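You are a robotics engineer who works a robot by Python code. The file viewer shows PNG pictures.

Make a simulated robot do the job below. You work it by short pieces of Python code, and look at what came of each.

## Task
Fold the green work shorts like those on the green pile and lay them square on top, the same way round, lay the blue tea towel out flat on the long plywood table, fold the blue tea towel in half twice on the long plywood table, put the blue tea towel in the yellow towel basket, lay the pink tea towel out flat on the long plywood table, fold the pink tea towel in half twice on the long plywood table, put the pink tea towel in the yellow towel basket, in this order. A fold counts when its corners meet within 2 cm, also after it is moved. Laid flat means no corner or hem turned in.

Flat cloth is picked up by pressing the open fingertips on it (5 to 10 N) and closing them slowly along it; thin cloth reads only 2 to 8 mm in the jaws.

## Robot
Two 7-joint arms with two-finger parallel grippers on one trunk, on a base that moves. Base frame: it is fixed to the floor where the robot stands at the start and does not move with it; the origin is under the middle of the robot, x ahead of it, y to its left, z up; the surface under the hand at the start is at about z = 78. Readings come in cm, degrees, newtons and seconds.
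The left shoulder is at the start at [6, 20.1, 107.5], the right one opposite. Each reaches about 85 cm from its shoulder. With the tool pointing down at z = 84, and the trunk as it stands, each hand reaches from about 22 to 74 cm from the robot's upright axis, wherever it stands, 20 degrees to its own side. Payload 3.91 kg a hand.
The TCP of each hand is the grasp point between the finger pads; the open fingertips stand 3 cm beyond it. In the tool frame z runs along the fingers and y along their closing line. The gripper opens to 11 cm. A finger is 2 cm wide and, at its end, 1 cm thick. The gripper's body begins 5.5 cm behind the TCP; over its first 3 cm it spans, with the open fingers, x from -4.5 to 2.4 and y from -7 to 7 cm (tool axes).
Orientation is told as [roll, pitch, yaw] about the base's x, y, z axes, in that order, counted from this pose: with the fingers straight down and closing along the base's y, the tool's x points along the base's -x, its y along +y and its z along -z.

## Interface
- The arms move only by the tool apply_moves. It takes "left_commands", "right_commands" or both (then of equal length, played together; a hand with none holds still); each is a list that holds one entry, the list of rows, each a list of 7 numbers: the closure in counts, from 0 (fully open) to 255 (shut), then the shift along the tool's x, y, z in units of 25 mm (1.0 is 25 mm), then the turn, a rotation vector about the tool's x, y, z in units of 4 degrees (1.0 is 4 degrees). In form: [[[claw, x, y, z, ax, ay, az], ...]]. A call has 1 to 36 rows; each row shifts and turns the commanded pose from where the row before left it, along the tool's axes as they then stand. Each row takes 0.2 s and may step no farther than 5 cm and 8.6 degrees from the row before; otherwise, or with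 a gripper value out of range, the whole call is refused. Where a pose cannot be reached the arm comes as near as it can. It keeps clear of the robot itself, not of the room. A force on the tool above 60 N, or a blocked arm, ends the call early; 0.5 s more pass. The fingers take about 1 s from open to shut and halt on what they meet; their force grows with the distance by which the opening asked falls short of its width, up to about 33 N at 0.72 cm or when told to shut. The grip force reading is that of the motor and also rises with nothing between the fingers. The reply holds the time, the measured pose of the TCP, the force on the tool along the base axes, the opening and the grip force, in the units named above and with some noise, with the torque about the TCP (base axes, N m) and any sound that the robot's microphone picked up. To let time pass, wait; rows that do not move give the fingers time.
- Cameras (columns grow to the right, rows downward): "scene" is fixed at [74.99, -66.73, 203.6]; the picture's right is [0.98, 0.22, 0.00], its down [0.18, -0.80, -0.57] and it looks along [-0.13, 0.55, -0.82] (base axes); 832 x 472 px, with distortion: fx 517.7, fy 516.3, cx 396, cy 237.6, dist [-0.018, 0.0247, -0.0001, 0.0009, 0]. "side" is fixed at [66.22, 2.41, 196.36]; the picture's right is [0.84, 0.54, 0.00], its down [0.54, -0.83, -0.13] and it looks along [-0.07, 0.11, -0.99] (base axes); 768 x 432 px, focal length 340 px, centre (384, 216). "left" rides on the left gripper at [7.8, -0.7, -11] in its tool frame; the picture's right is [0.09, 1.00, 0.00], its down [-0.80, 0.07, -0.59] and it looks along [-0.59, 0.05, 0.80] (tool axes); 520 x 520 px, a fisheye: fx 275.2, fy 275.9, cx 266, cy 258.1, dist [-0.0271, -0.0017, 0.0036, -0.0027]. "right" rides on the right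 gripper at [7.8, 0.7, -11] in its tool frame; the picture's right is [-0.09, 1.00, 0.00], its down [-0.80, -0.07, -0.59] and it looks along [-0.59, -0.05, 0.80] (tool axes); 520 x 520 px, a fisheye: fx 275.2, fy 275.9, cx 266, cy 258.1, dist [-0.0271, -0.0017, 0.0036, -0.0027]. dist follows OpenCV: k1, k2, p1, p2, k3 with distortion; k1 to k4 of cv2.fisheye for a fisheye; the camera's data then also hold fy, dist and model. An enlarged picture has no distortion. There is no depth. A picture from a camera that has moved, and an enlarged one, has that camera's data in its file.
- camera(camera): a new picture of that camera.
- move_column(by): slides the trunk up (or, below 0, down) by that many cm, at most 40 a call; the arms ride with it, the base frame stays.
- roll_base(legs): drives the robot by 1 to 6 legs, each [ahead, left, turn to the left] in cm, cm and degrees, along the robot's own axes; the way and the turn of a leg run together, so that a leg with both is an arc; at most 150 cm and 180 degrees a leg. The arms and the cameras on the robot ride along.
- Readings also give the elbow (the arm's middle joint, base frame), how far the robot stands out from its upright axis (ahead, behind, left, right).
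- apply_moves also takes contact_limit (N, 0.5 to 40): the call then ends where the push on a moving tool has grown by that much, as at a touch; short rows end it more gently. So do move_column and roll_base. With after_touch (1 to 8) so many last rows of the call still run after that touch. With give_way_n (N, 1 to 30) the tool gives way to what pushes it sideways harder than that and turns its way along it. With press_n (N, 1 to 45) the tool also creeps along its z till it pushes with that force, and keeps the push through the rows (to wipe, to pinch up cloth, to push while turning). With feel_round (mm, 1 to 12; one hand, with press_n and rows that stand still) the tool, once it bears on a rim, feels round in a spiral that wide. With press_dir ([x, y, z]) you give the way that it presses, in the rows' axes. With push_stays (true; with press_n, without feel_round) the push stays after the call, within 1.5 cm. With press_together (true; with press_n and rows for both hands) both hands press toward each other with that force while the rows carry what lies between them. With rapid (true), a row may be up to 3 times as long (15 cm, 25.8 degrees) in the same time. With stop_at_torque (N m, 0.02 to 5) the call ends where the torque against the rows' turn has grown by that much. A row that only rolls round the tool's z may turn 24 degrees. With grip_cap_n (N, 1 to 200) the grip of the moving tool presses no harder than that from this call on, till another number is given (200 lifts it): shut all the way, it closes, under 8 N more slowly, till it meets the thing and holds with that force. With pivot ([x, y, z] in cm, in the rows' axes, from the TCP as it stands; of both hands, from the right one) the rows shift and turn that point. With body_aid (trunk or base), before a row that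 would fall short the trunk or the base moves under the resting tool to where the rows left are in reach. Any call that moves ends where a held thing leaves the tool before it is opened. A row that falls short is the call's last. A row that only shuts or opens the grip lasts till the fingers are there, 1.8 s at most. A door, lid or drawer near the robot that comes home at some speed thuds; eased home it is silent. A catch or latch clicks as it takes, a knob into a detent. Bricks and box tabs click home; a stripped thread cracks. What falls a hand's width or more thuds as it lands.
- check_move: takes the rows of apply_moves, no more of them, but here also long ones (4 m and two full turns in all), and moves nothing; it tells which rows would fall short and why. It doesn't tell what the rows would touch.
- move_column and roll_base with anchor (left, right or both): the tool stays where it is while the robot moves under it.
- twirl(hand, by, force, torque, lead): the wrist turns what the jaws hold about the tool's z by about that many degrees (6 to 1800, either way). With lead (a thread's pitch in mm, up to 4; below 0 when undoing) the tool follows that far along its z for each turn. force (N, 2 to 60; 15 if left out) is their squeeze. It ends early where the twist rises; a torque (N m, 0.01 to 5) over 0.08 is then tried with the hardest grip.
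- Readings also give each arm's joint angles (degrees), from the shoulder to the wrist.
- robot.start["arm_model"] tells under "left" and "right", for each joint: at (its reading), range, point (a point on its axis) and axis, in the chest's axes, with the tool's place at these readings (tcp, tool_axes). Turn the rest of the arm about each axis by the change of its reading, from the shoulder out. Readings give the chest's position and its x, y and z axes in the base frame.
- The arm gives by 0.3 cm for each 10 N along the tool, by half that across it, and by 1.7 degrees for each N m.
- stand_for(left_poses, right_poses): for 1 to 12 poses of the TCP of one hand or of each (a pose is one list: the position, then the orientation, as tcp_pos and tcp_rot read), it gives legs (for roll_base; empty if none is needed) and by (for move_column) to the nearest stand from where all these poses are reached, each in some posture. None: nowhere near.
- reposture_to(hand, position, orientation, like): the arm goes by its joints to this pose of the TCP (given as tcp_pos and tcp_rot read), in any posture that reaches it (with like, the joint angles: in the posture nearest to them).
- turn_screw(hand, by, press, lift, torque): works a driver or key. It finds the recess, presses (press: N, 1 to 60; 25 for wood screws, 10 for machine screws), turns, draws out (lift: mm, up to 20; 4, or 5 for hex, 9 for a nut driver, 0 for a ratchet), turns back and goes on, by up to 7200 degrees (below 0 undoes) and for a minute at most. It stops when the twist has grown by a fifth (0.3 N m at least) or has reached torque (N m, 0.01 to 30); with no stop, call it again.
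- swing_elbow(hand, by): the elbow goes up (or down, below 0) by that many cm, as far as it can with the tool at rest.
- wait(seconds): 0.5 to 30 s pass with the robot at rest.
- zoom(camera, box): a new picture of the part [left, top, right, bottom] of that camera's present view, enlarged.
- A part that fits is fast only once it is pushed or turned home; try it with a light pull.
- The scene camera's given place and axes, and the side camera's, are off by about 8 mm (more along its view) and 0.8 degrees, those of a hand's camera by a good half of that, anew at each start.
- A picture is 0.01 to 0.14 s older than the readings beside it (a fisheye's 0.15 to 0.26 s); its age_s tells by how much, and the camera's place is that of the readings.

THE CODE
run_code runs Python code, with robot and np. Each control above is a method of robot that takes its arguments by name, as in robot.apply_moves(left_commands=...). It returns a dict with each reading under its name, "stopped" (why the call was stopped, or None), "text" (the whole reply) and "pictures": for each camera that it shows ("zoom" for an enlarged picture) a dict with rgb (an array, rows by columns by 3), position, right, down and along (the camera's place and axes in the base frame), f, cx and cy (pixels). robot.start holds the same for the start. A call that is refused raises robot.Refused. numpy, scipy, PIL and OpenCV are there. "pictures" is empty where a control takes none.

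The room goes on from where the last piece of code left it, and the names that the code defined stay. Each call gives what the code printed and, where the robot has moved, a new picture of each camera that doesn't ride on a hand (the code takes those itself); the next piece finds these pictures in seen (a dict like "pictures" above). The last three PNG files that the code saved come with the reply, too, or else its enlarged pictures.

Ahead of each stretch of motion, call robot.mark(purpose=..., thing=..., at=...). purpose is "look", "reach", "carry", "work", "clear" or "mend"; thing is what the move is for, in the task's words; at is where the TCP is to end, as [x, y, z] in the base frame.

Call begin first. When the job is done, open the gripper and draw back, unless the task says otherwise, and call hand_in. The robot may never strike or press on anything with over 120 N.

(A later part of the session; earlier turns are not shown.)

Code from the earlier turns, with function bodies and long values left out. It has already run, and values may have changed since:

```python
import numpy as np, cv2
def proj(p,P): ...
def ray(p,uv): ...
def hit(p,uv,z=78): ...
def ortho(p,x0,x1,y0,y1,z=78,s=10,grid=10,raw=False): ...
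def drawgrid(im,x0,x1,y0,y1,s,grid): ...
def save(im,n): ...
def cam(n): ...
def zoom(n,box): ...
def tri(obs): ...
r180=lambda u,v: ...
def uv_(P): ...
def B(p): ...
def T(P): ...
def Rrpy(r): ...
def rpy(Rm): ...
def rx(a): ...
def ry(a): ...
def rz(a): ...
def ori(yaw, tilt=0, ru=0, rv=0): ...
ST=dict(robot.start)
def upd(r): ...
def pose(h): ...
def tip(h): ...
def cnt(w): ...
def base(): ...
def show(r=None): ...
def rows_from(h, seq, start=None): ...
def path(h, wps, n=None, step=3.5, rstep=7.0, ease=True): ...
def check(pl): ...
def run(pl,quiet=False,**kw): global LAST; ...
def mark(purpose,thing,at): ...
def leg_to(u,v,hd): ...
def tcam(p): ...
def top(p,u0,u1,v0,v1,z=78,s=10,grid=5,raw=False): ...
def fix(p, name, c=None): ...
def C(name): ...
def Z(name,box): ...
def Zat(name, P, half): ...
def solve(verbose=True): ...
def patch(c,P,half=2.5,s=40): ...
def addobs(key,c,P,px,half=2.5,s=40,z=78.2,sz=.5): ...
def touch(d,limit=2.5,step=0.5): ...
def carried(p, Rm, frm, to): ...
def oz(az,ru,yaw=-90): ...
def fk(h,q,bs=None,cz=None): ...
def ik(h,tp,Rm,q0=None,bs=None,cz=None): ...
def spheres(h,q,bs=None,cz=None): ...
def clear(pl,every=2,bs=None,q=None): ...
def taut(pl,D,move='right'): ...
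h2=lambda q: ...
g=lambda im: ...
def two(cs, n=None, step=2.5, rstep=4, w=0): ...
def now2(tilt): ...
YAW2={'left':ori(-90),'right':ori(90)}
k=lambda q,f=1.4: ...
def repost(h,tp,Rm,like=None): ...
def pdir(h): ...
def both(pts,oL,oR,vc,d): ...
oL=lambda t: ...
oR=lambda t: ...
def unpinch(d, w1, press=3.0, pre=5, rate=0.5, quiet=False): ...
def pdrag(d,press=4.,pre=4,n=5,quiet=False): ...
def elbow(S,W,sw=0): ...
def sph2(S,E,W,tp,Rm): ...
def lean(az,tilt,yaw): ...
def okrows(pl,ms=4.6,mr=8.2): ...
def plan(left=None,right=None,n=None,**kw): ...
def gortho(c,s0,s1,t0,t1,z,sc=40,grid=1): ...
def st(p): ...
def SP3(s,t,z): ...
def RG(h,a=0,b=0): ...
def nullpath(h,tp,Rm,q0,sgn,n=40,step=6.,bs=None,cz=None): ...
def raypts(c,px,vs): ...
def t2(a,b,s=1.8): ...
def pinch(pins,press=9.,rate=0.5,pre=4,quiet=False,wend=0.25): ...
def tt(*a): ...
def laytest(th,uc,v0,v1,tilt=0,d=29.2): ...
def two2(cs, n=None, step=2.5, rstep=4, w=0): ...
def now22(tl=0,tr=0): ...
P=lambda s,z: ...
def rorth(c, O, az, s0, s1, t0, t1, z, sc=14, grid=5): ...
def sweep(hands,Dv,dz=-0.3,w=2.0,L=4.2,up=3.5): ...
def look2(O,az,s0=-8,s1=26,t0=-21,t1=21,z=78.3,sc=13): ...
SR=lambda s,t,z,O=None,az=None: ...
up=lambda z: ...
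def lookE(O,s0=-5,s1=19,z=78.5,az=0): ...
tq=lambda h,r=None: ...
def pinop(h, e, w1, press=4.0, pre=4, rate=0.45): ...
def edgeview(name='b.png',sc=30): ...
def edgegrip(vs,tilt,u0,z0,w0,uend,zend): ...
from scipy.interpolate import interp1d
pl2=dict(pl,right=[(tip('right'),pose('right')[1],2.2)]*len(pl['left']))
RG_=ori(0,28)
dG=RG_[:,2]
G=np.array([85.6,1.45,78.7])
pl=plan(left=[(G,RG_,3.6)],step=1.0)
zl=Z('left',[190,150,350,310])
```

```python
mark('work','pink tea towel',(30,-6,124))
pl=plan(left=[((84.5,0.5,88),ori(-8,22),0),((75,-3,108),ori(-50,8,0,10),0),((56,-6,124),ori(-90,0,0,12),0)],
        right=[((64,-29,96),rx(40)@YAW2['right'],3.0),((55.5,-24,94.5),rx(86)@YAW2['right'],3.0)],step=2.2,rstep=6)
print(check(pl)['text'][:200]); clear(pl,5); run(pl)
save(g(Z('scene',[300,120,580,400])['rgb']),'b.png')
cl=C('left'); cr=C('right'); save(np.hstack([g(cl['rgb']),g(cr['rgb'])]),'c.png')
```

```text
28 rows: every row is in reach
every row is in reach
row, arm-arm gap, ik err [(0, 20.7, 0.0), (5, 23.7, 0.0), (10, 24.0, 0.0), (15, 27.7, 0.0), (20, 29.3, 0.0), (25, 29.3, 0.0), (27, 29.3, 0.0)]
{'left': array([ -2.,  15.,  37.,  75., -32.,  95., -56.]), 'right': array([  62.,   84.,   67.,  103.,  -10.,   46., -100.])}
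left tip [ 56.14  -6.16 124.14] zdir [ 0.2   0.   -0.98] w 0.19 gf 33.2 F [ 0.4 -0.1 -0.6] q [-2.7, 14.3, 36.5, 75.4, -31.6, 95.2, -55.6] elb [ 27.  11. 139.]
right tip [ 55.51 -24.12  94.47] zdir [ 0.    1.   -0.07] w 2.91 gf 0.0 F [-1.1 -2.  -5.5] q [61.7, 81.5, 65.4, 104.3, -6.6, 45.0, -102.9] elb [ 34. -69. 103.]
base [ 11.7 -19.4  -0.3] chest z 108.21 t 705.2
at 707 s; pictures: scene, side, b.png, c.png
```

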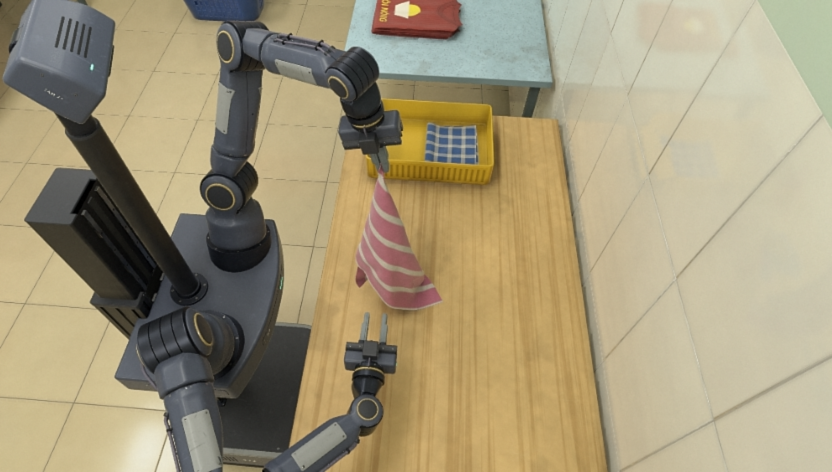

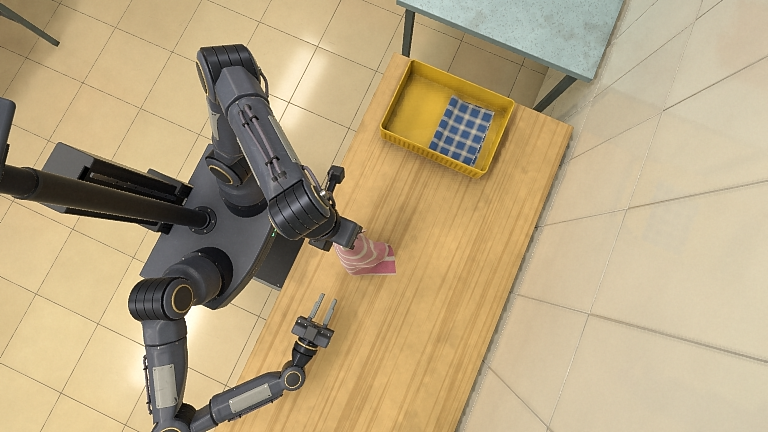

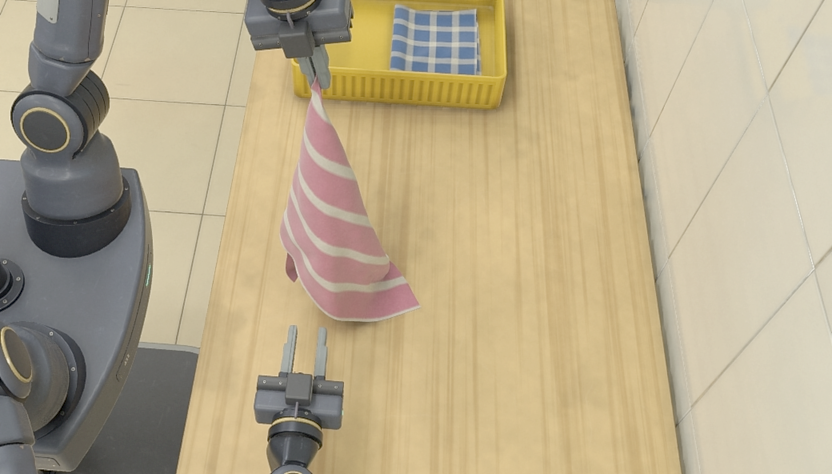

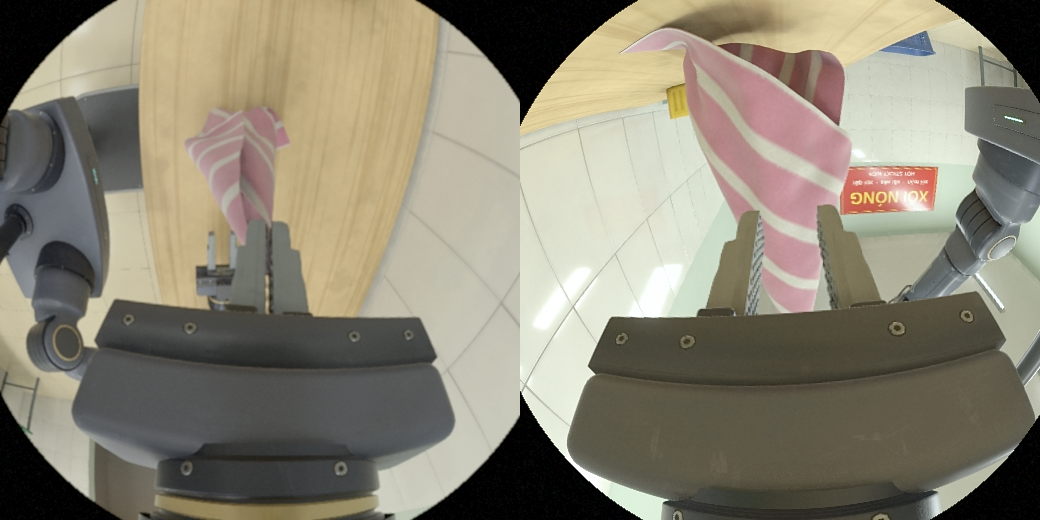

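```python
upd(robot.roll_base(legs=[leg_to(-15,-19.4,0)])); show()
upd(robot.wait(seconds=1.0))
zc=Zat('scene',np.array([30,-6,97]),130); save(g(zc['rgb']),'a.png')
zs=Zat('side',np.array([30,-6,97]),90); save(g(zs['rgb']),'b.png')
zl=Z('left',[160,80,330,250]); cr=C('right'); save(np.hstack([g(zl['rgb']),g(cr['rgb'])]),'c.png')
```

```text
left tip [ 29.66  -5.95 124.02] zdir [ 0.2   0.   -0.98] w 0.19 gf 32.7 F [-0.1 -0.1 -0.8] q [-2.7, 14.4, 36.4, 75.4, -31.6, 95.2, -55.5] elb [ -0.  11. 139.]
right tip [ 29.12 -23.87  94.38] zdir [-0.    1.   -0.07] w 2.91 gf 0.1 F [-1.4 -2.2 -5.3] q [61.6, 81.6, 65.4, 104.2, -6.8, 45.0, -103.1] elb [  8. -69. 103.]
base [-14.4 -19.2   0.1] chest z 108.21 t 711.3
at 716 s; pictures: scene, side, a.png, b.png, c.png
```

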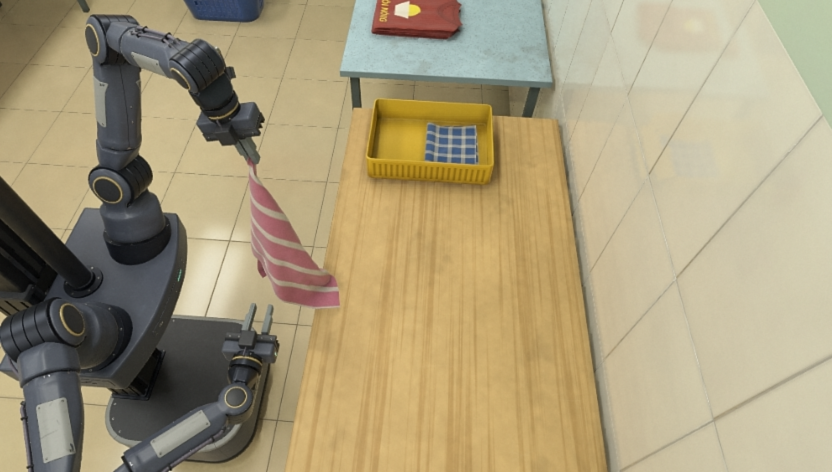

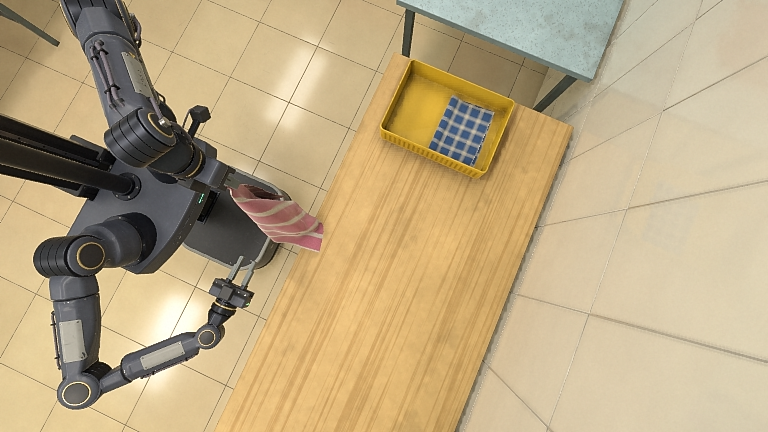

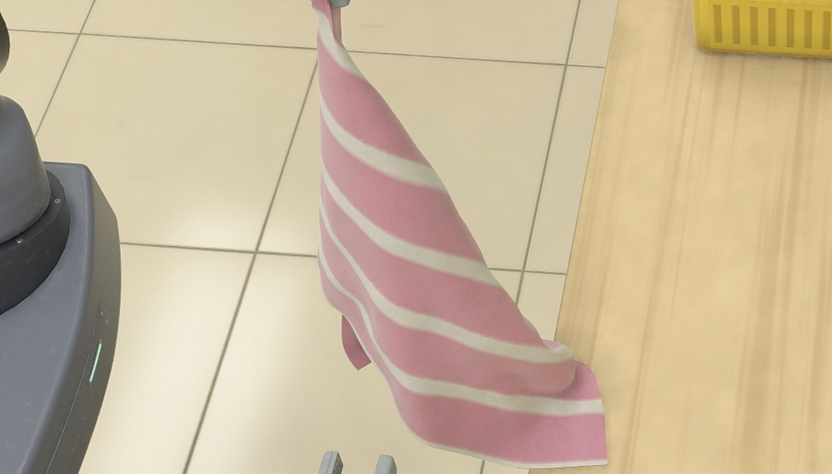

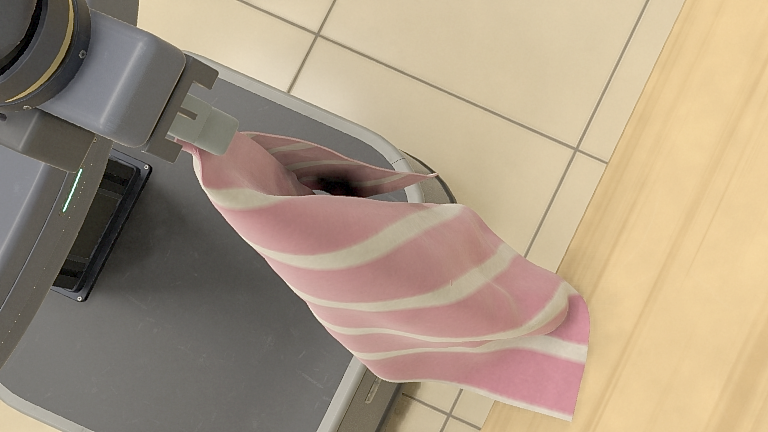

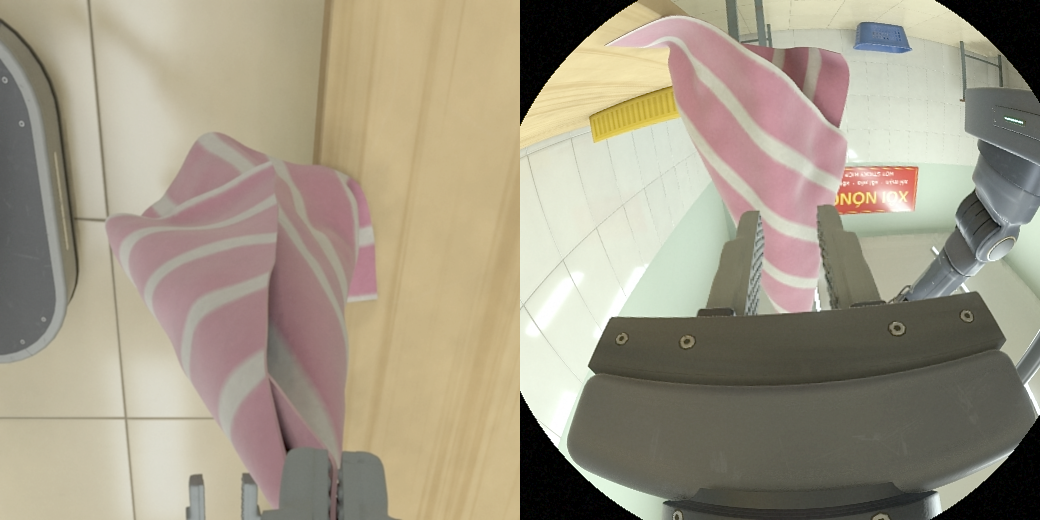

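```python
print(tri([(zs,(437,175)),(zl,(272,163))]))
print('diag',tri([(zs,(572,420)),(zl,(377,299)),(zc,(606,464))]))
print('low corner',tri([(zc,(360,370)),(zl,(212,133))]))
zs2=Zat('side',np.array([30,-1,96]),36); save(g(zs2['rgb']),'a.png')
zl2=Z('left',[205,100,295,190]); save(g(zl2['rgb']),'b.png')
zr=Z('right',[180,20,360,200]); save(g(zr['rgb']),'c.png')
```

```text
(array([31.75717572, -2.05314779, 96.84485929]), [0.27, 0.27])
diag (array([ 44.49415229, -14.84421467,  78.14235162]), [0.19, 0.13, 0.16])
low corner (array([25.66406528, -5.26904587, 78.35548032]), [4.57, 4.57])
at 716 s; pictures: a.png, b.png, c.png
```

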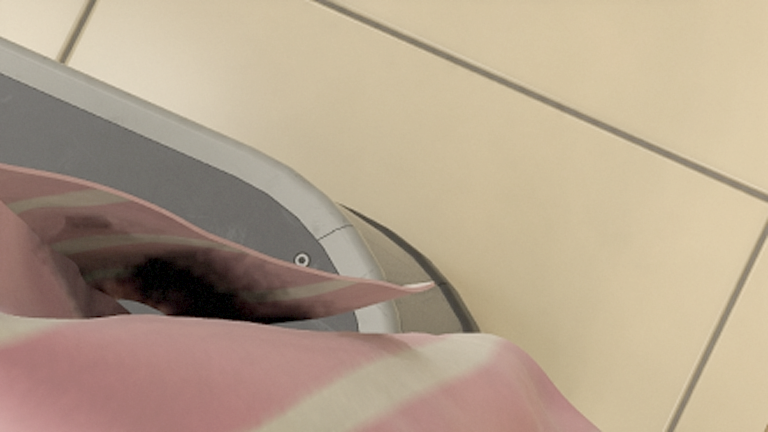

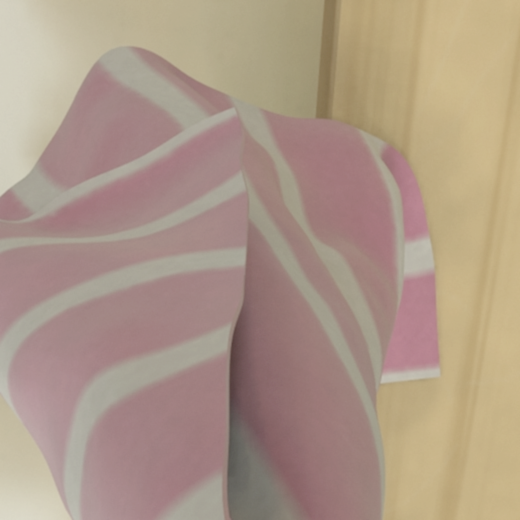

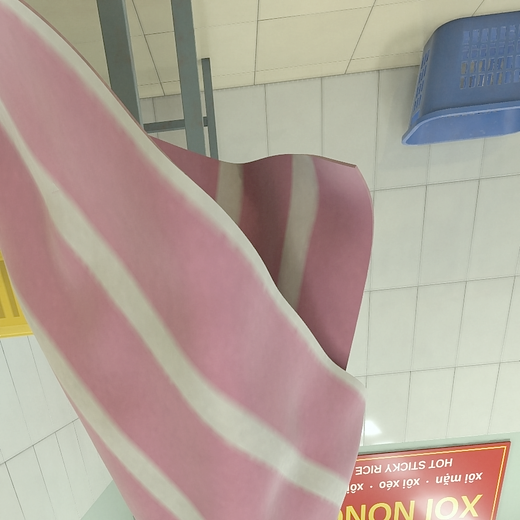

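```python
pl=plan(left=[((27.5,-5,126),ori(-135,0,0,11),0),((26.5,-5,126),ori(-180,0,0,10),0)],step=1.0,rstep=5)
print(check(pl)['text'][:200]); run(pl)
upd(robot.wait(seconds=2.0))
zc=Zat('scene',np.array([27,-6,97]),110); save(g(zc['rgb']),'a.png')
zs=Zat('side',np.array([28,-6,97]),66); save(g(zs['rgb']),'b.png')
zl=Z('left',[170,80,350,260]); cr=C('right'); save(np.hstack([g(zl['rgb']),g(cr['rgb'])]),'c.png')
```

```text
21 rows: every row is in reach
every row is in reach
left tip [ 26.54  -5.   126.  ] zdir [ 0.17  0.01 -0.98] w 0.19 gf 33.0 F [ 0.   0.3 -0.6] q [4.7, 12.0, 46.4, 75.1, -31.1, 100.9, -145.0] elb [ -2.  12. 139.]
right tip [ 28.94 -23.86  94.46] zdir [-0.    1.   -0.07] w 2.91 gf 0.1 F [-1.2 -2.1 -5.5] q [61.7, 81.6, 65.4, 104.3, -6.8, 44.9, -103.1] elb [  8. -69. 103.]
base [-14.4 -19.2   0.1] chest z 108.21 t 720.4
at 723 s; pictures: scene, side, a.png, b.png, c.png
```

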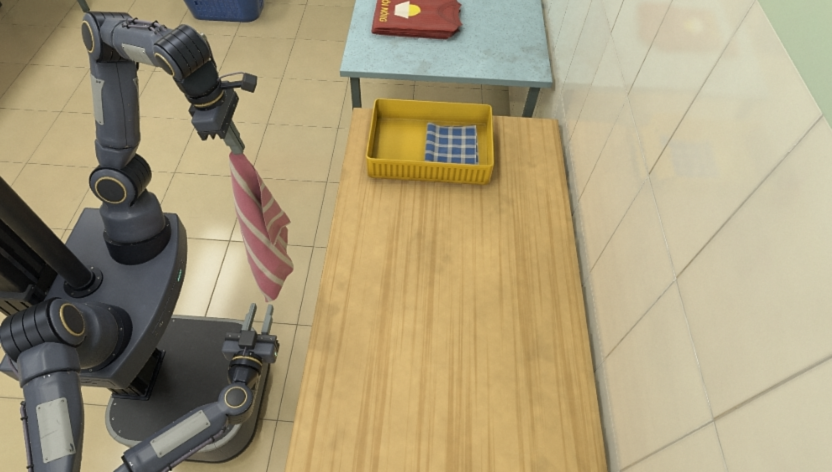

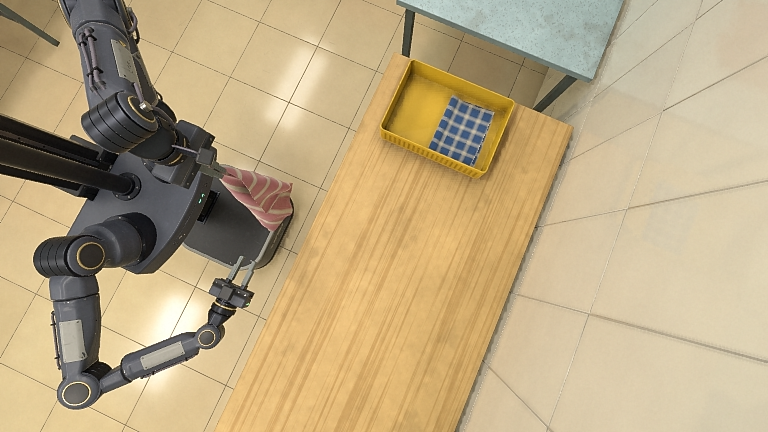

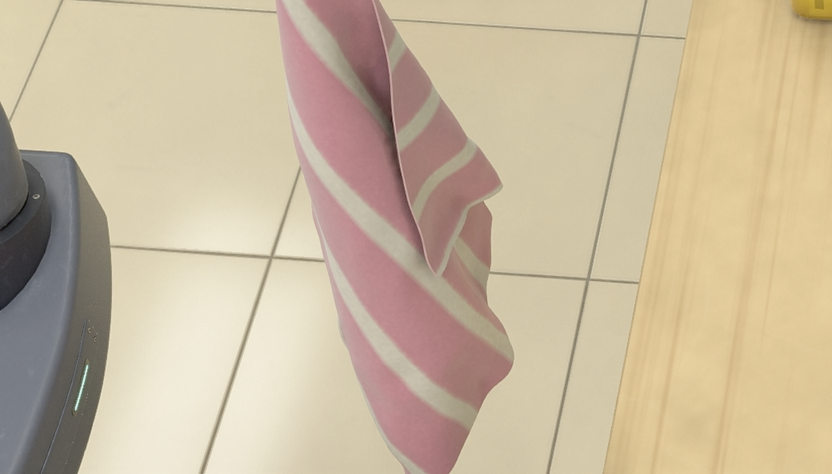

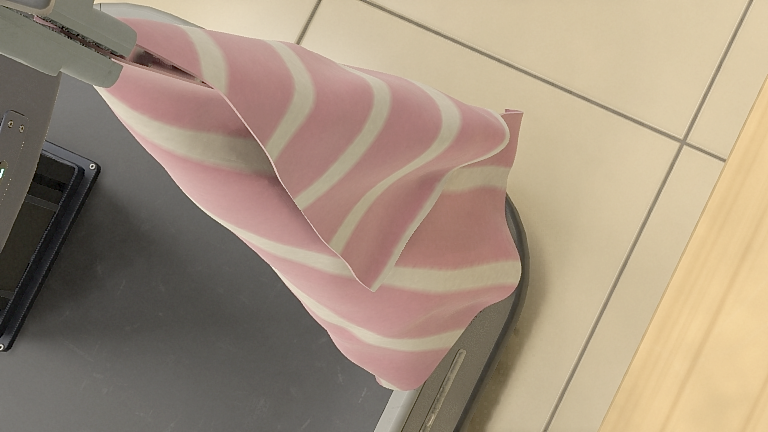

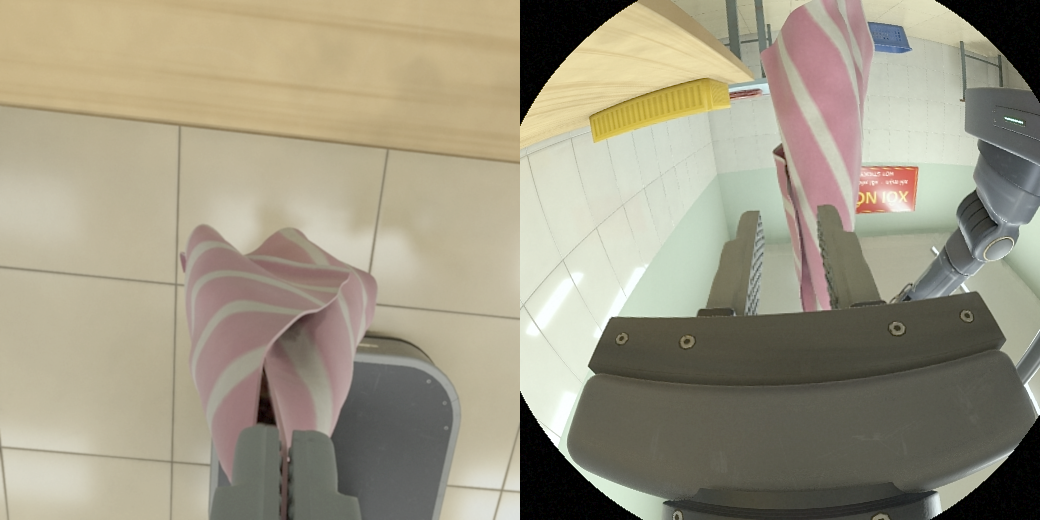

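```python
Bc,e_=tri([(zs,(373,292)),(zc,(437,276)),(zl,(350,272))]); print(Bc,e_)
for n,a,b in(('stripe5',(335,250),(417,225)),('stripe4',(299,207),(399,152)),('long5',(440,190),(467,207)),('long10',(508,140),(501,186))):
    print(n,tri([(zs,a),(zc,b)]))
zr=Z('right',[215,110,335,230]); save(g(zr['rgb']),'c.png'); print(proj(zr,Bc))
zl2=Z('left',[245,140,315,210]); save(g(zl2['rgb']),'b.png')
save(np.array(ortho(dict(zl2,rgb=g(zl2['rgb'])),22,36,-15,-1,Bc[2],s=45,grid=1)),'a.png')
```

```text
[29.22736963 -9.67842119 98.11437837] [0.16, 0.04, 0.16]
stripe5 (array([ 28.33655584,  -8.41410514, 102.05982013]), [0.1, 0.1])
stripe4 (array([ 28.27020686,  -7.24609663, 108.09026593]), [0.03, 0.03])
long5 (array([29.8108328 , -3.49014627, 97.26909692]), [0.05, 0.05])
long10 (array([30.85218123,  0.49723748, 94.33724094]), [0.06, 0.06])
[232.57302214 403.19419325]
at 723 s; pictures: c.png, b.png, a.png
```

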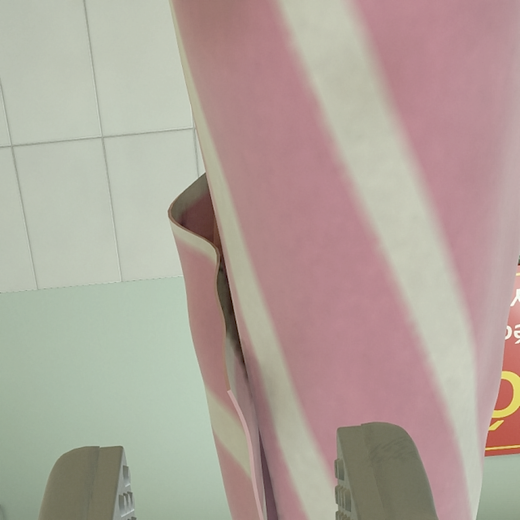

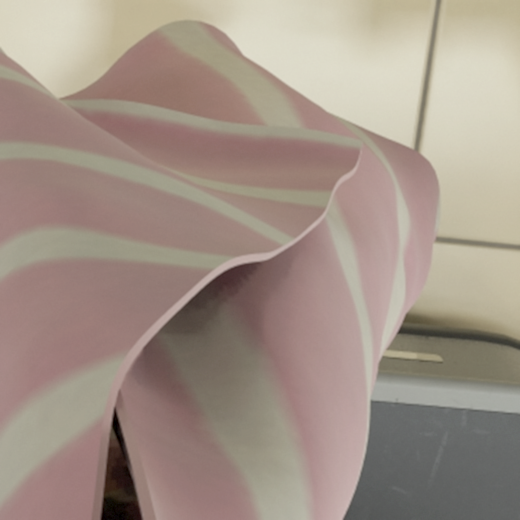

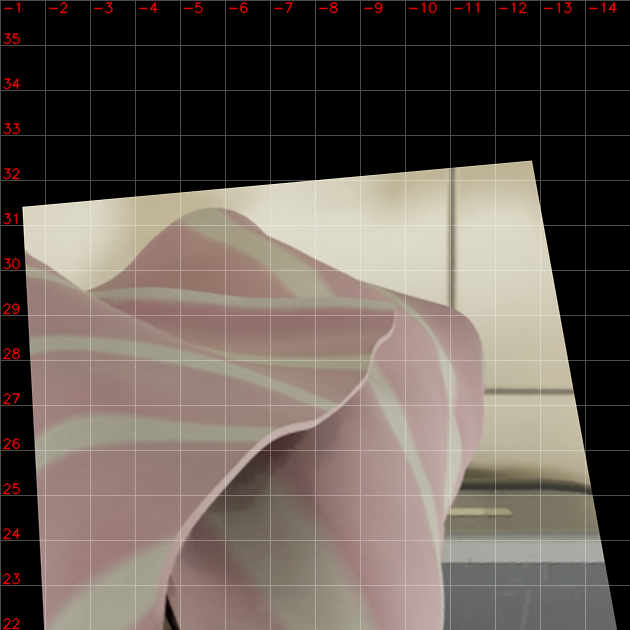

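```python
def curve(ca,A,cb,Bp):
    Bp=np.array(Bp,float); fb=interp1d(np.arange(len(Bp)),Bp,axis=0)(np.linspace(0,len(Bp)-1,300))
    for a in A:
        X,e_=min((tri([(ca,a),(cb,b)]) for b in fb),key=lambda r:np.linalg.norm(np.cross(r[0]-ca['position'],ray(ca,a)))); print(np.round(X,2),e_,np.round(proj(zr,X)))
curve(zs,[(250,238),(280,251),(315,261),(345,267),(395,279),(440,281),(480,278),(515,273)],zc,[(290,105),(305,143),(330,178),(370,220),(410,258),(445,292),(480,325),(510,355)])
print()
curve(zs,[(130,125),(180,143),(230,152),(265,158)],zc,[(285,0),(310,35),(345,78),(385,125)])
```

```text
[ 25.56  -9.48 105.22] [0.01, 0.01] [364. 602.]
[ 26.31  -9.5  103.29] [0.01, 0.01] [339. 552.]
[ 27.09  -9.3  100.85] [0.0, 0.0] [311. 479.]
[27.69 -9.01 98.61] [0.01, 0.01] [286. 407.]
[28.82 -8.58 94.63] [0.01, 0.01] [236. 267.]
[29.59 -7.73 90.45] [0.01, 0.01] [193.  96.]
[30.12 -6.66 86.08] [0.01, 0.01] [ 154. -104.]
[30.49 -5.53 81.9 ] [0.01, 0.01] [ 118. -318.]

[ 25.18  -7.04 119.03] [0.0, 0.0] [371. 854.]
[ 25.88  -6.86 116.07] [0.0, 0.0] [352. 799.]
[ 26.41  -6.31 112.76] [0.0, 0.0] [335. 727.]
[ 26.82  -5.88 110.34] [0.0, 0.0] [321. 671.]
at 723 s; pictures: none, as the robot has not moved
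```

```python
zt=np.array([0.12,0.985,-0.12]); zt/=np.linalg.norm(zt); xt=np.array([0.22,-0.14,-0.96]); xt-=zt*(xt@zt); xt/=np.linalg.norm(xt); yt=np.cross(zt,xt)
RB=np.column_stack([xt,yt,zt]); nB=-yt; print(np.round(RB.T,2))
GB_=np.array([29.25,-7.2,98.8])
mark('reach','pink tea towel',GB_)
pl=plan(right=[(GB_-zt*8+nB*1.1,RB,2.6),(GB_-zt*3.6+nB*1.1,RB,2.6)],step=1.3)
print(check(pl)['text'][:200]); run(pl)
zr=Z('right',[210,130,350,270]); save(g(zr['rgb']),'c.png')
for P_ in (Bc,[28.34,-8.41,102.06],[29.81,-3.49,97.27],[27.69,-9.01,98.61],GB_,GB_-nB*0.2): print(np.round(proj(zr,np.array(P_))))
zs=Zat('side',np.array([29,-9,98]),30); save(g(zs['rgb']),'b.png')
zl2=Z('left',[245,140,335,230]); save(np.array(ortho(dict(zl2,rgb=g(zl2['rgb'])),24,34,-16,-3,99,s=50,grid=1)),'a.png')
```

```text
[[ 0.22 -0.14 -0.96]
 [-0.97  0.09 -0.23]
 [ 0.12  0.99 -0.12]]
14 rows: every row is in reach
every row is in reach
left tip [ 26.54  -4.96 126.  ] zdir [ 0.17  0.   -0.98] w 0.19 gf 33.2 F [ 0.   0.3 -0.8] q [4.7, 12.0, 46.4, 75.1, -31.1, 100.9, -145.0] elb [ -2.  12. 139.]
right tip [ 29.89 -10.81  99.43] zdir [ 0.12  0.99 -0.12] w 2.6 gf 0.1 F [-1.  -2.2 -5.2] q [43.1, 80.6, 67.0, 112.1, -10.9, 13.9, -101.6] elb [ 16. -63. 106.]
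base [-14.4 -19.2   0.1] chest z 108.21 t 726.1
[285. 279.]
[293. 460.]
[270. 156.]
[367. 310.]
[279. 276.]
[289. 275.]
at 726 s; pictures: scene, side, c.png, b.png, a.png
```

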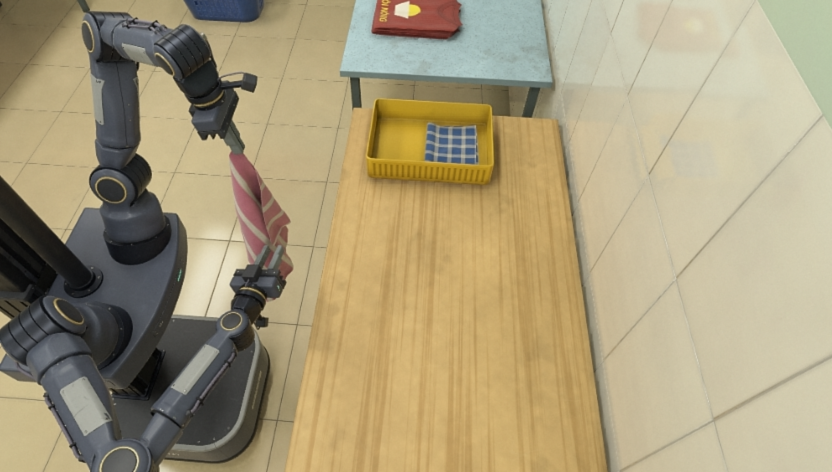

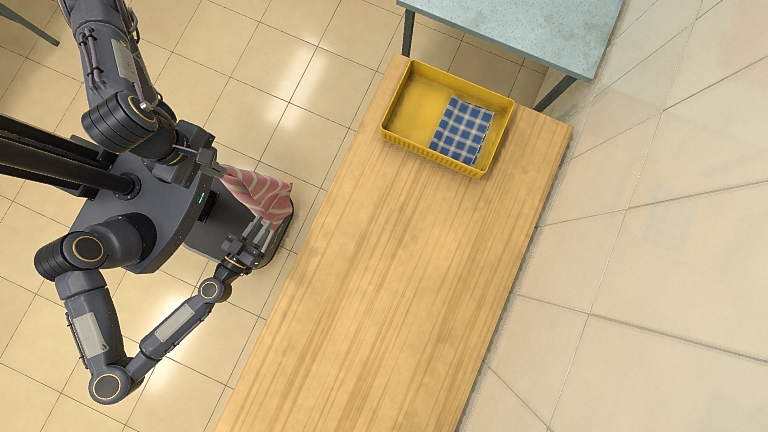

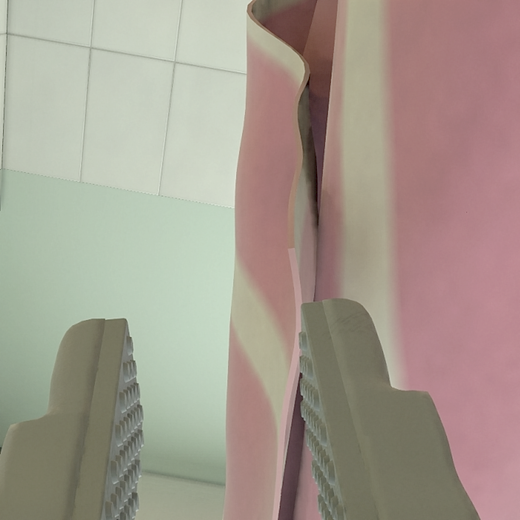

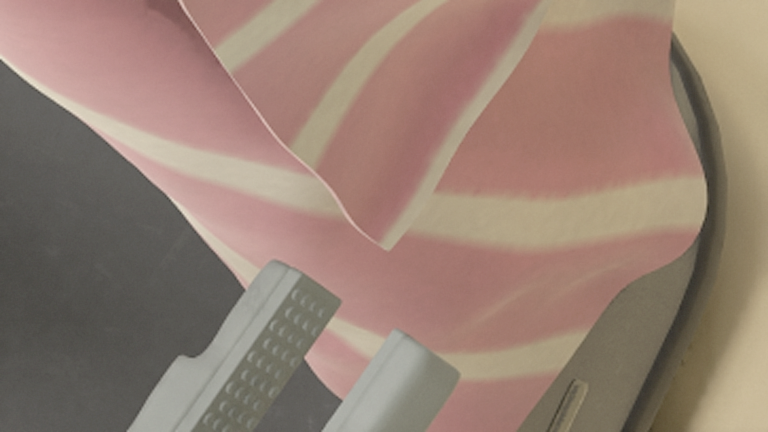

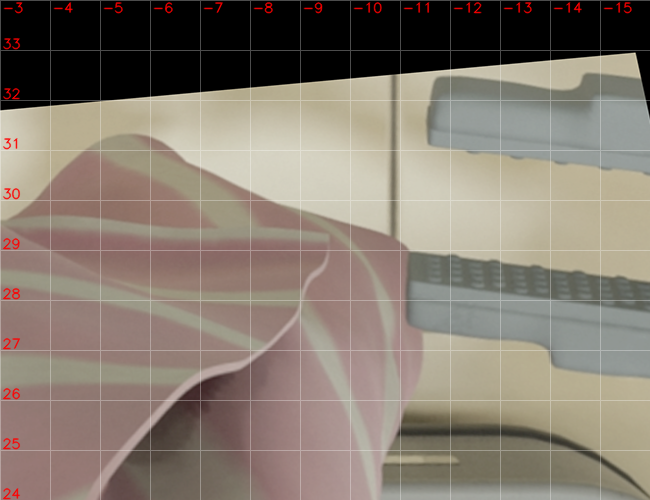

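```python
GB_=np.array([29.25,-7.15,98.9])
seq=[(3.4,0.9),(2.9,0.72),(2.3,0.72),(1.7,0.75),(1.2,0.9),(0.7,1.25),(0.3,1.55),(0.0,1.7),(0,1.7)]
pl={'right':[(GB_-zt*a+nB*b,RB,2.6) for a,b in seq]}; run(pl)
zr=Z('right',[210,130,350,270]); save(g(zr['rgb']),'c.png')
zs=Zat('side',np.array([29,-9,98]),30); save(g(zs['rgb']),'b.png')
zl2=Z('left',[235,130,335,230]); save(np.array(ortho(dict(zl2,rgb=g(zl2['rgb'])),24,34,-14,-1,99,s=50,grid=1)),'a.png')
```

```text
left tip [ 26.55  -4.95 126.  ] zdir [ 0.17  0.   -0.98] w 0.19 gf 32.9 F [ 0.1  0.4 -0.6] q [4.7, 12.0, 46.4, 75.1, -31.1, 100.9, -145.0] elb [ -2.  12. 139.]
right tip [30.91 -7.31 99.3 ] zdir [ 0.12  0.99 -0.12] w 2.6 gf 0.1 F [-1.5 -2.2 -5.2] q [36.5, 82.0, 65.8, 108.6, -11.3, 10.8, -100.7] elb [ 18. -60. 106.]
base [-14.4 -19.2   0.1] chest z 108.21 t 728.2
at 730 s; pictures: scene, side, c.png, b.png, a.png
```

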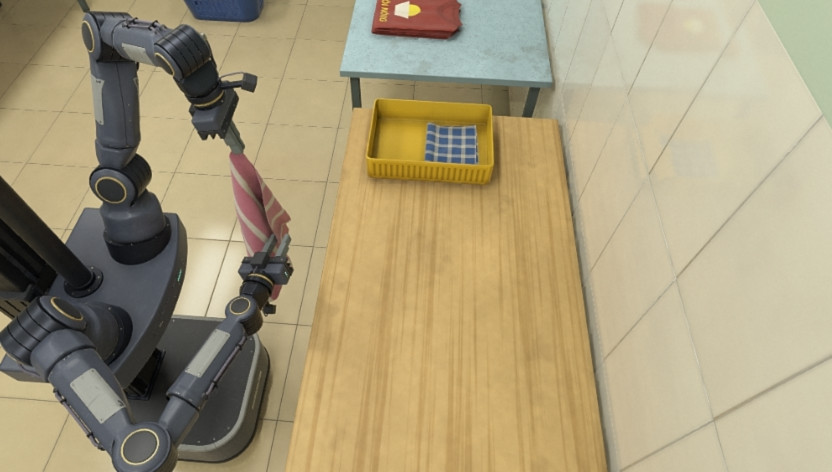

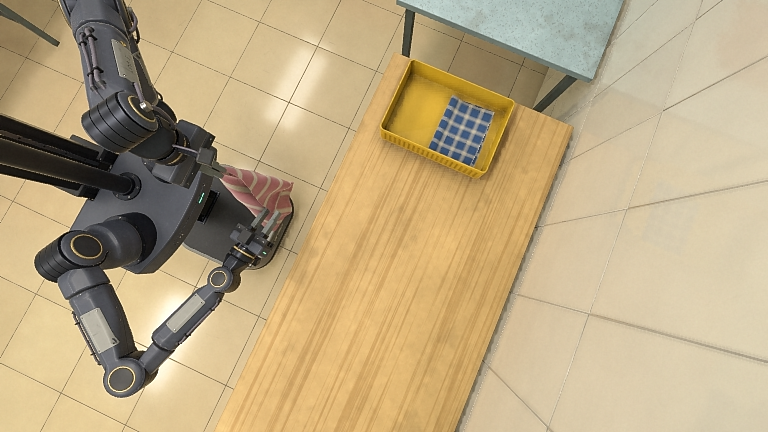

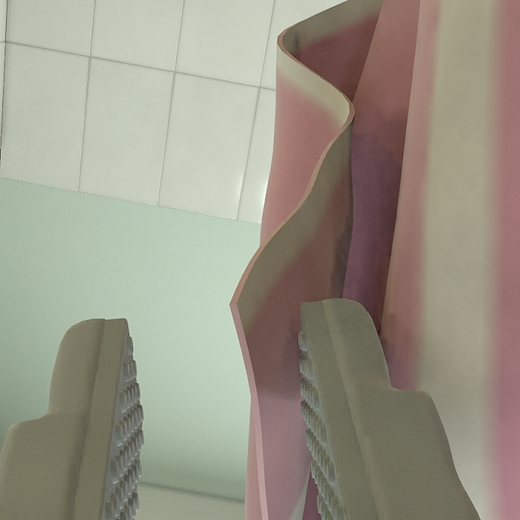

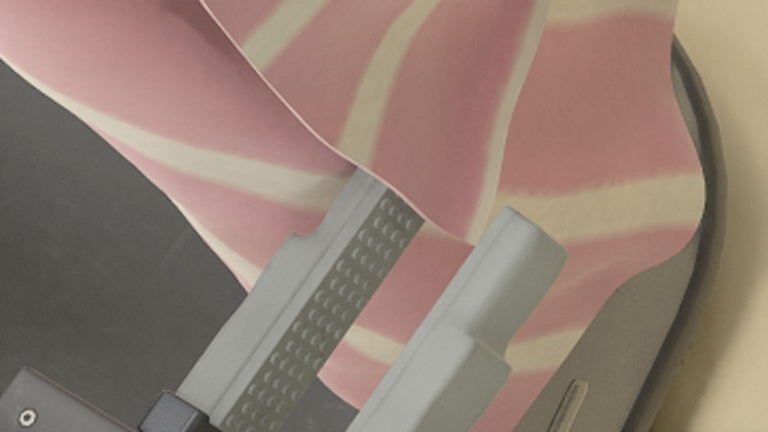

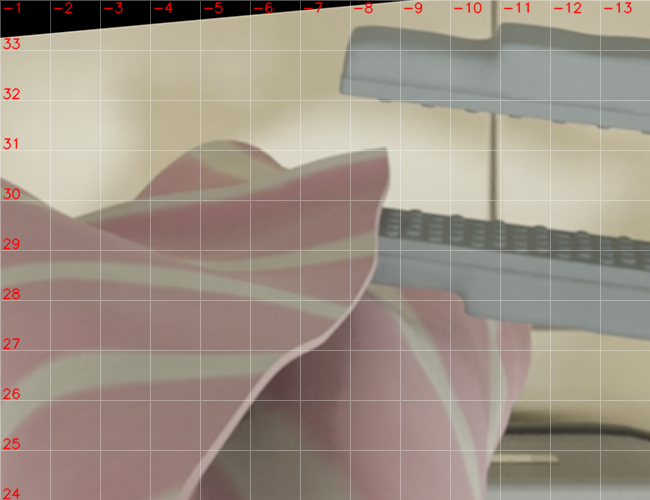

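```python
p=tip('right')
seq=[(0.3,-0.15,0.1),(0.8,-0.3,0.3),(1.3,-0.35,0.45),(1.55,-0.35,0.5)]
s=[(p+zt*a+nB*b+xt*c,RB,2.6) for a,b,c in seq]; pe=s[-1][0]
s+=[(pe-nB*0.2,RB,1.5),(pe-nB*0.4,RB,0),(pe-nB*0.5,RB,0),(pe-nB*0.5,RB,0),(pe-nB*0.5,RB,0)]
run({'right':s})
zr=Z('right',[210,130,350,270]); save(g(zr['rgb']),'c.png')
zs=Zat('side',np.array([29,-7,98]),30); save(g(zs['rgb']),'b.png')
zl2=Z('left',[235,130,335,230]); save(np.array(ortho(dict(zl2,rgb=g(zl2['rgb'])),24,34,-14,-1,99,s=50,grid=1)),'a.png')
```

```text
left tip [ 26.55  -4.94 126.  ] zdir [ 0.17  0.   -0.98] w 0.19 gf 33.0 F [-0.1  0.3 -0.7] q [4.7, 12.0, 46.4, 75.1, -31.1, 100.9, -145.0] elb [ -2.  12. 139.]
right tip [30.4  -5.79 98.45] zdir [ 0.13  0.99 -0.12] w 0.19 gf 32.8 F [-1.2 -1.9 -5.2] q [34.9, 84.4, 64.8, 108.7, -11.9, 7.8, -101.0] elb [ 19. -59. 105.]
base [-14.4 -19.2   0.1] chest z 108.21 t 731.5
at 733 s; pictures: scene, side, c.png, b.png, a.png
```

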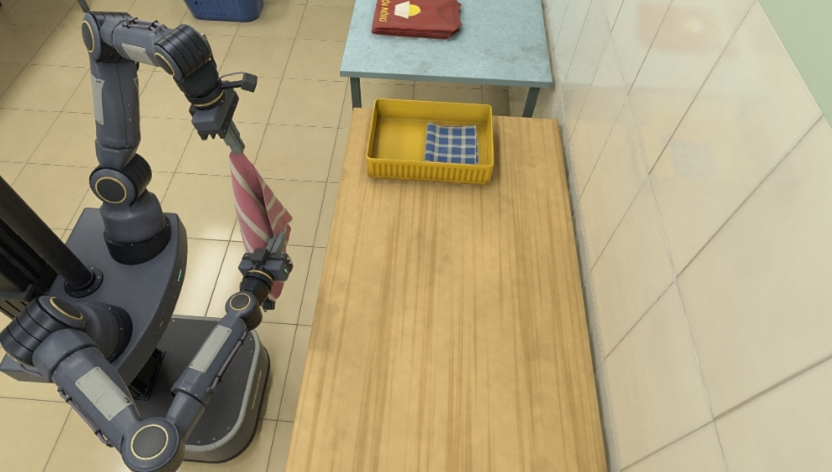

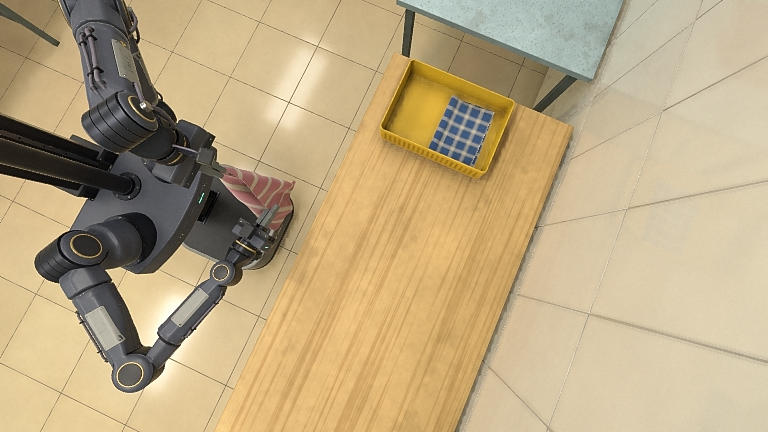

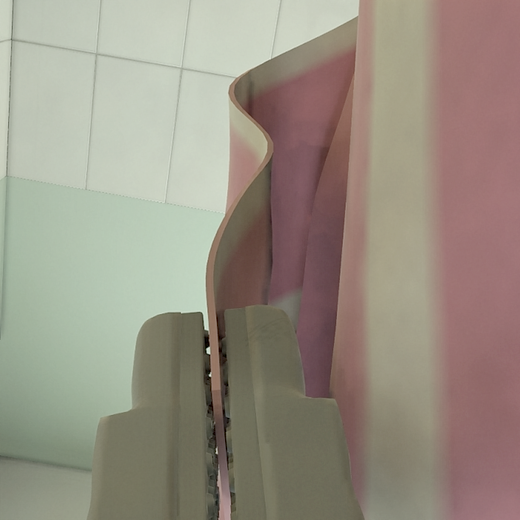

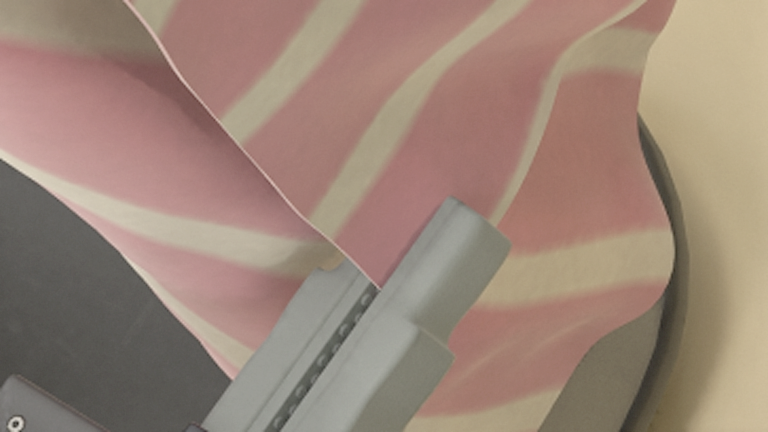

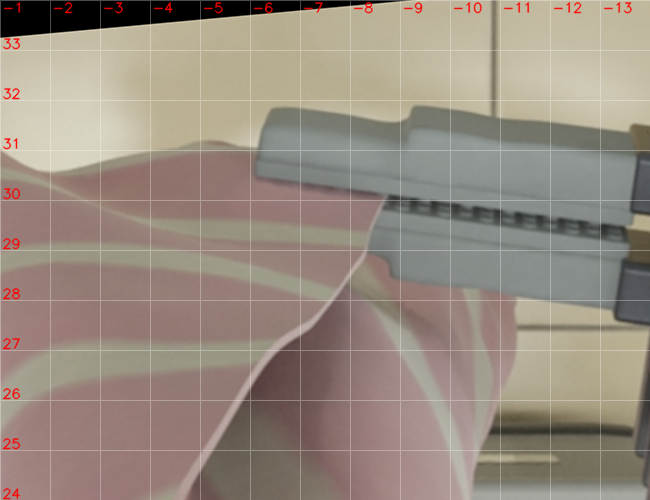

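```python
def spinplan(p0,p1,y0,y1,rv=10,st=8.0):
    n=int(np.ceil(abs(y1-y0)/st))+3; wt=np.ones(n); wt[0]=wt[-1]=.25; wt[1]=wt[-2]=.55; wt[2]=wt[-3]=.8; f=np.cumsum(wt)/wt.sum()
    return [(np.array(p0)+(np.array(p1)-np.array(p0))*a,ori(y0+(y1-y0)*a,0,0,rv),0) for a in f]
for tgt,y1 in(((26.5,-5,126),135),((27.5,3,124),150),((27.5,5,124),160)):
    s=spinplan(tip('left'),tgt,-180,y1); print(tgt,y1,len(s),check({'left':s[1::2]})['text'][:400].replace('\n',' | '))
    q=np.array(ST['left_joint angles'])
    for p_,R_,_ in s[1::2]: q,e_=ik('left',p_,R_,q)
    print(np.round(q),e_)
```

```text
21 rows: every row is in reach
(26.5, -5, 126) 135 43 every row is in reach
[-19.  10.  16.  75. -25.  98. 163.] 0.00033779547577916406
22 rows: every row is in reach
(27.5, 3, 124) 150 45 every row is in reach
[ -5.   5.  16.  78. -24.  94. 165.] 0.0003348218830168423
23 rows: every row is in reach
(27.5, 5, 124) 160 46 every row is in reach
[-23.   4.  -7.  78. -21.  93. 172.] 0.020368369500609593
at 733 s; pictures: scene, side
```

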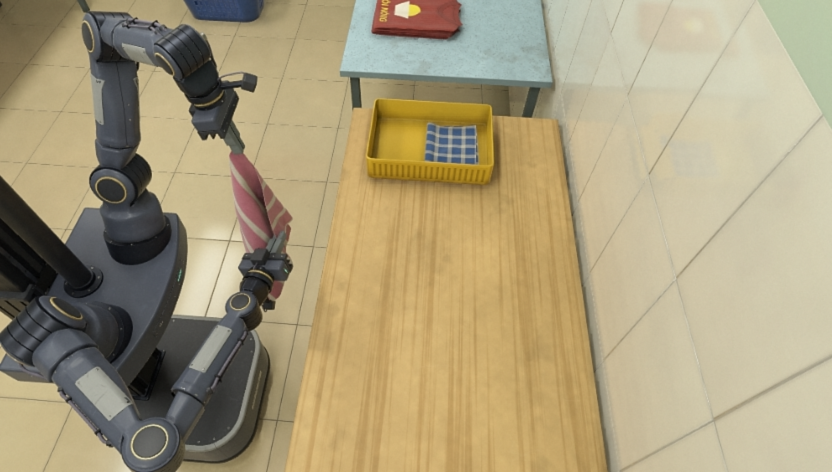

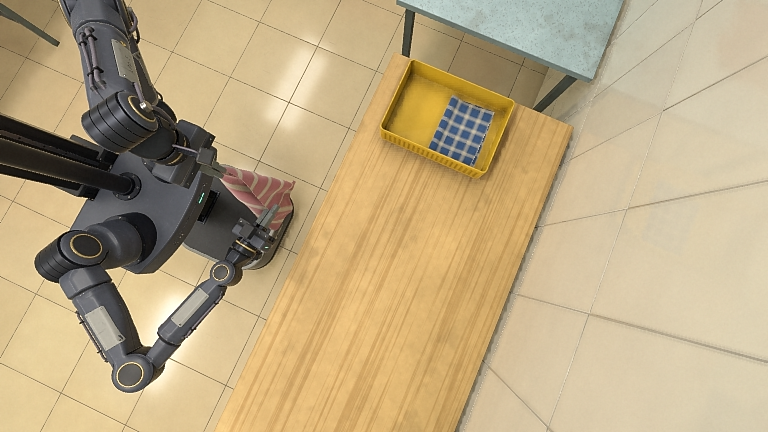

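```python
Rn=rz(-30)@RB; Gn=np.array([31.0,3,0])+rz(-30)@np.array([2.9,-2.2,0])+up(96.8); print(Gn)
pr=plan(right=[(tip('right')-zt*8+nB*0.5,RB,2.6),(Gn-Rn[:,2]*14,Rn,2.6),(Gn,Rn,2.6)],step=1.5)
print(check(pr)['text'][:400])
q=np.array(ST['right_joint angles'])
for i,(p_,R_,_) in enumerate(pr['right']):
    q,e_=ik('right',p_,R_,q)
    if i%3==0 or i==len(pr['right'])-1: print(i,np.round(q),round(e_,2),np.round(fk('right',q)[2][[3,5]]).tolist())
s=spinplan(tip('left'),(31,3,124),-180,150); print(check({'left':s[1::2]})['text'][:300])
```

```text
[32.41147367 -0.35525589 96.8       ]
21 rows: every row is in reach
every row is in reach
0 [  37.   84.   65.  109.  -12.   10. -101.] 0.0 [[18.0, -60.0, 105.0], [27.0, -30.0, 101.0]]
3 [  46.   80.   68.  112.  -11.   17. -102.] 0.0 [[15.0, -64.0, 105.0], [27.0, -35.0, 102.0]]
6 [  49.   79.   68.  117.  -11.   10. -101.] 0.0 [[13.0, -65.0, 106.0], [25.0, -36.0, 102.0]]
9 [  44.   84.   60.  139.  -11.  -40. -105.] 0.0 [[16.0, -62.0, 104.0], [12.0, -32.0, 101.0]]
12 [  36.   90.   58.  139.  -11.  -53. -107.] 0.0 [[19.0, -58.0, 101.0], [10.0, -28.0, 101.0]]
15 [  30.   93.   59.  133.  -11.  -53. -107.] 0.0 [[21.0, -55.0, 101.0], [12.0, -25.0, 100.0]]
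18 [  24.   95.   61.  121.   -9.  -49. -107.] 0.0 [[22.0, -51.0, 101.0], [16.0, -21.0, 100.0]]
20 [  21.   95.   62.  115.   -8.  -45. -106.] 0.0 [[23.0, -50.0, 101.0], [18.0, -19.0, 100.0]]
22 rows: every row is in reach
every row is in reach
at 733 s; pictures: scene, side
```

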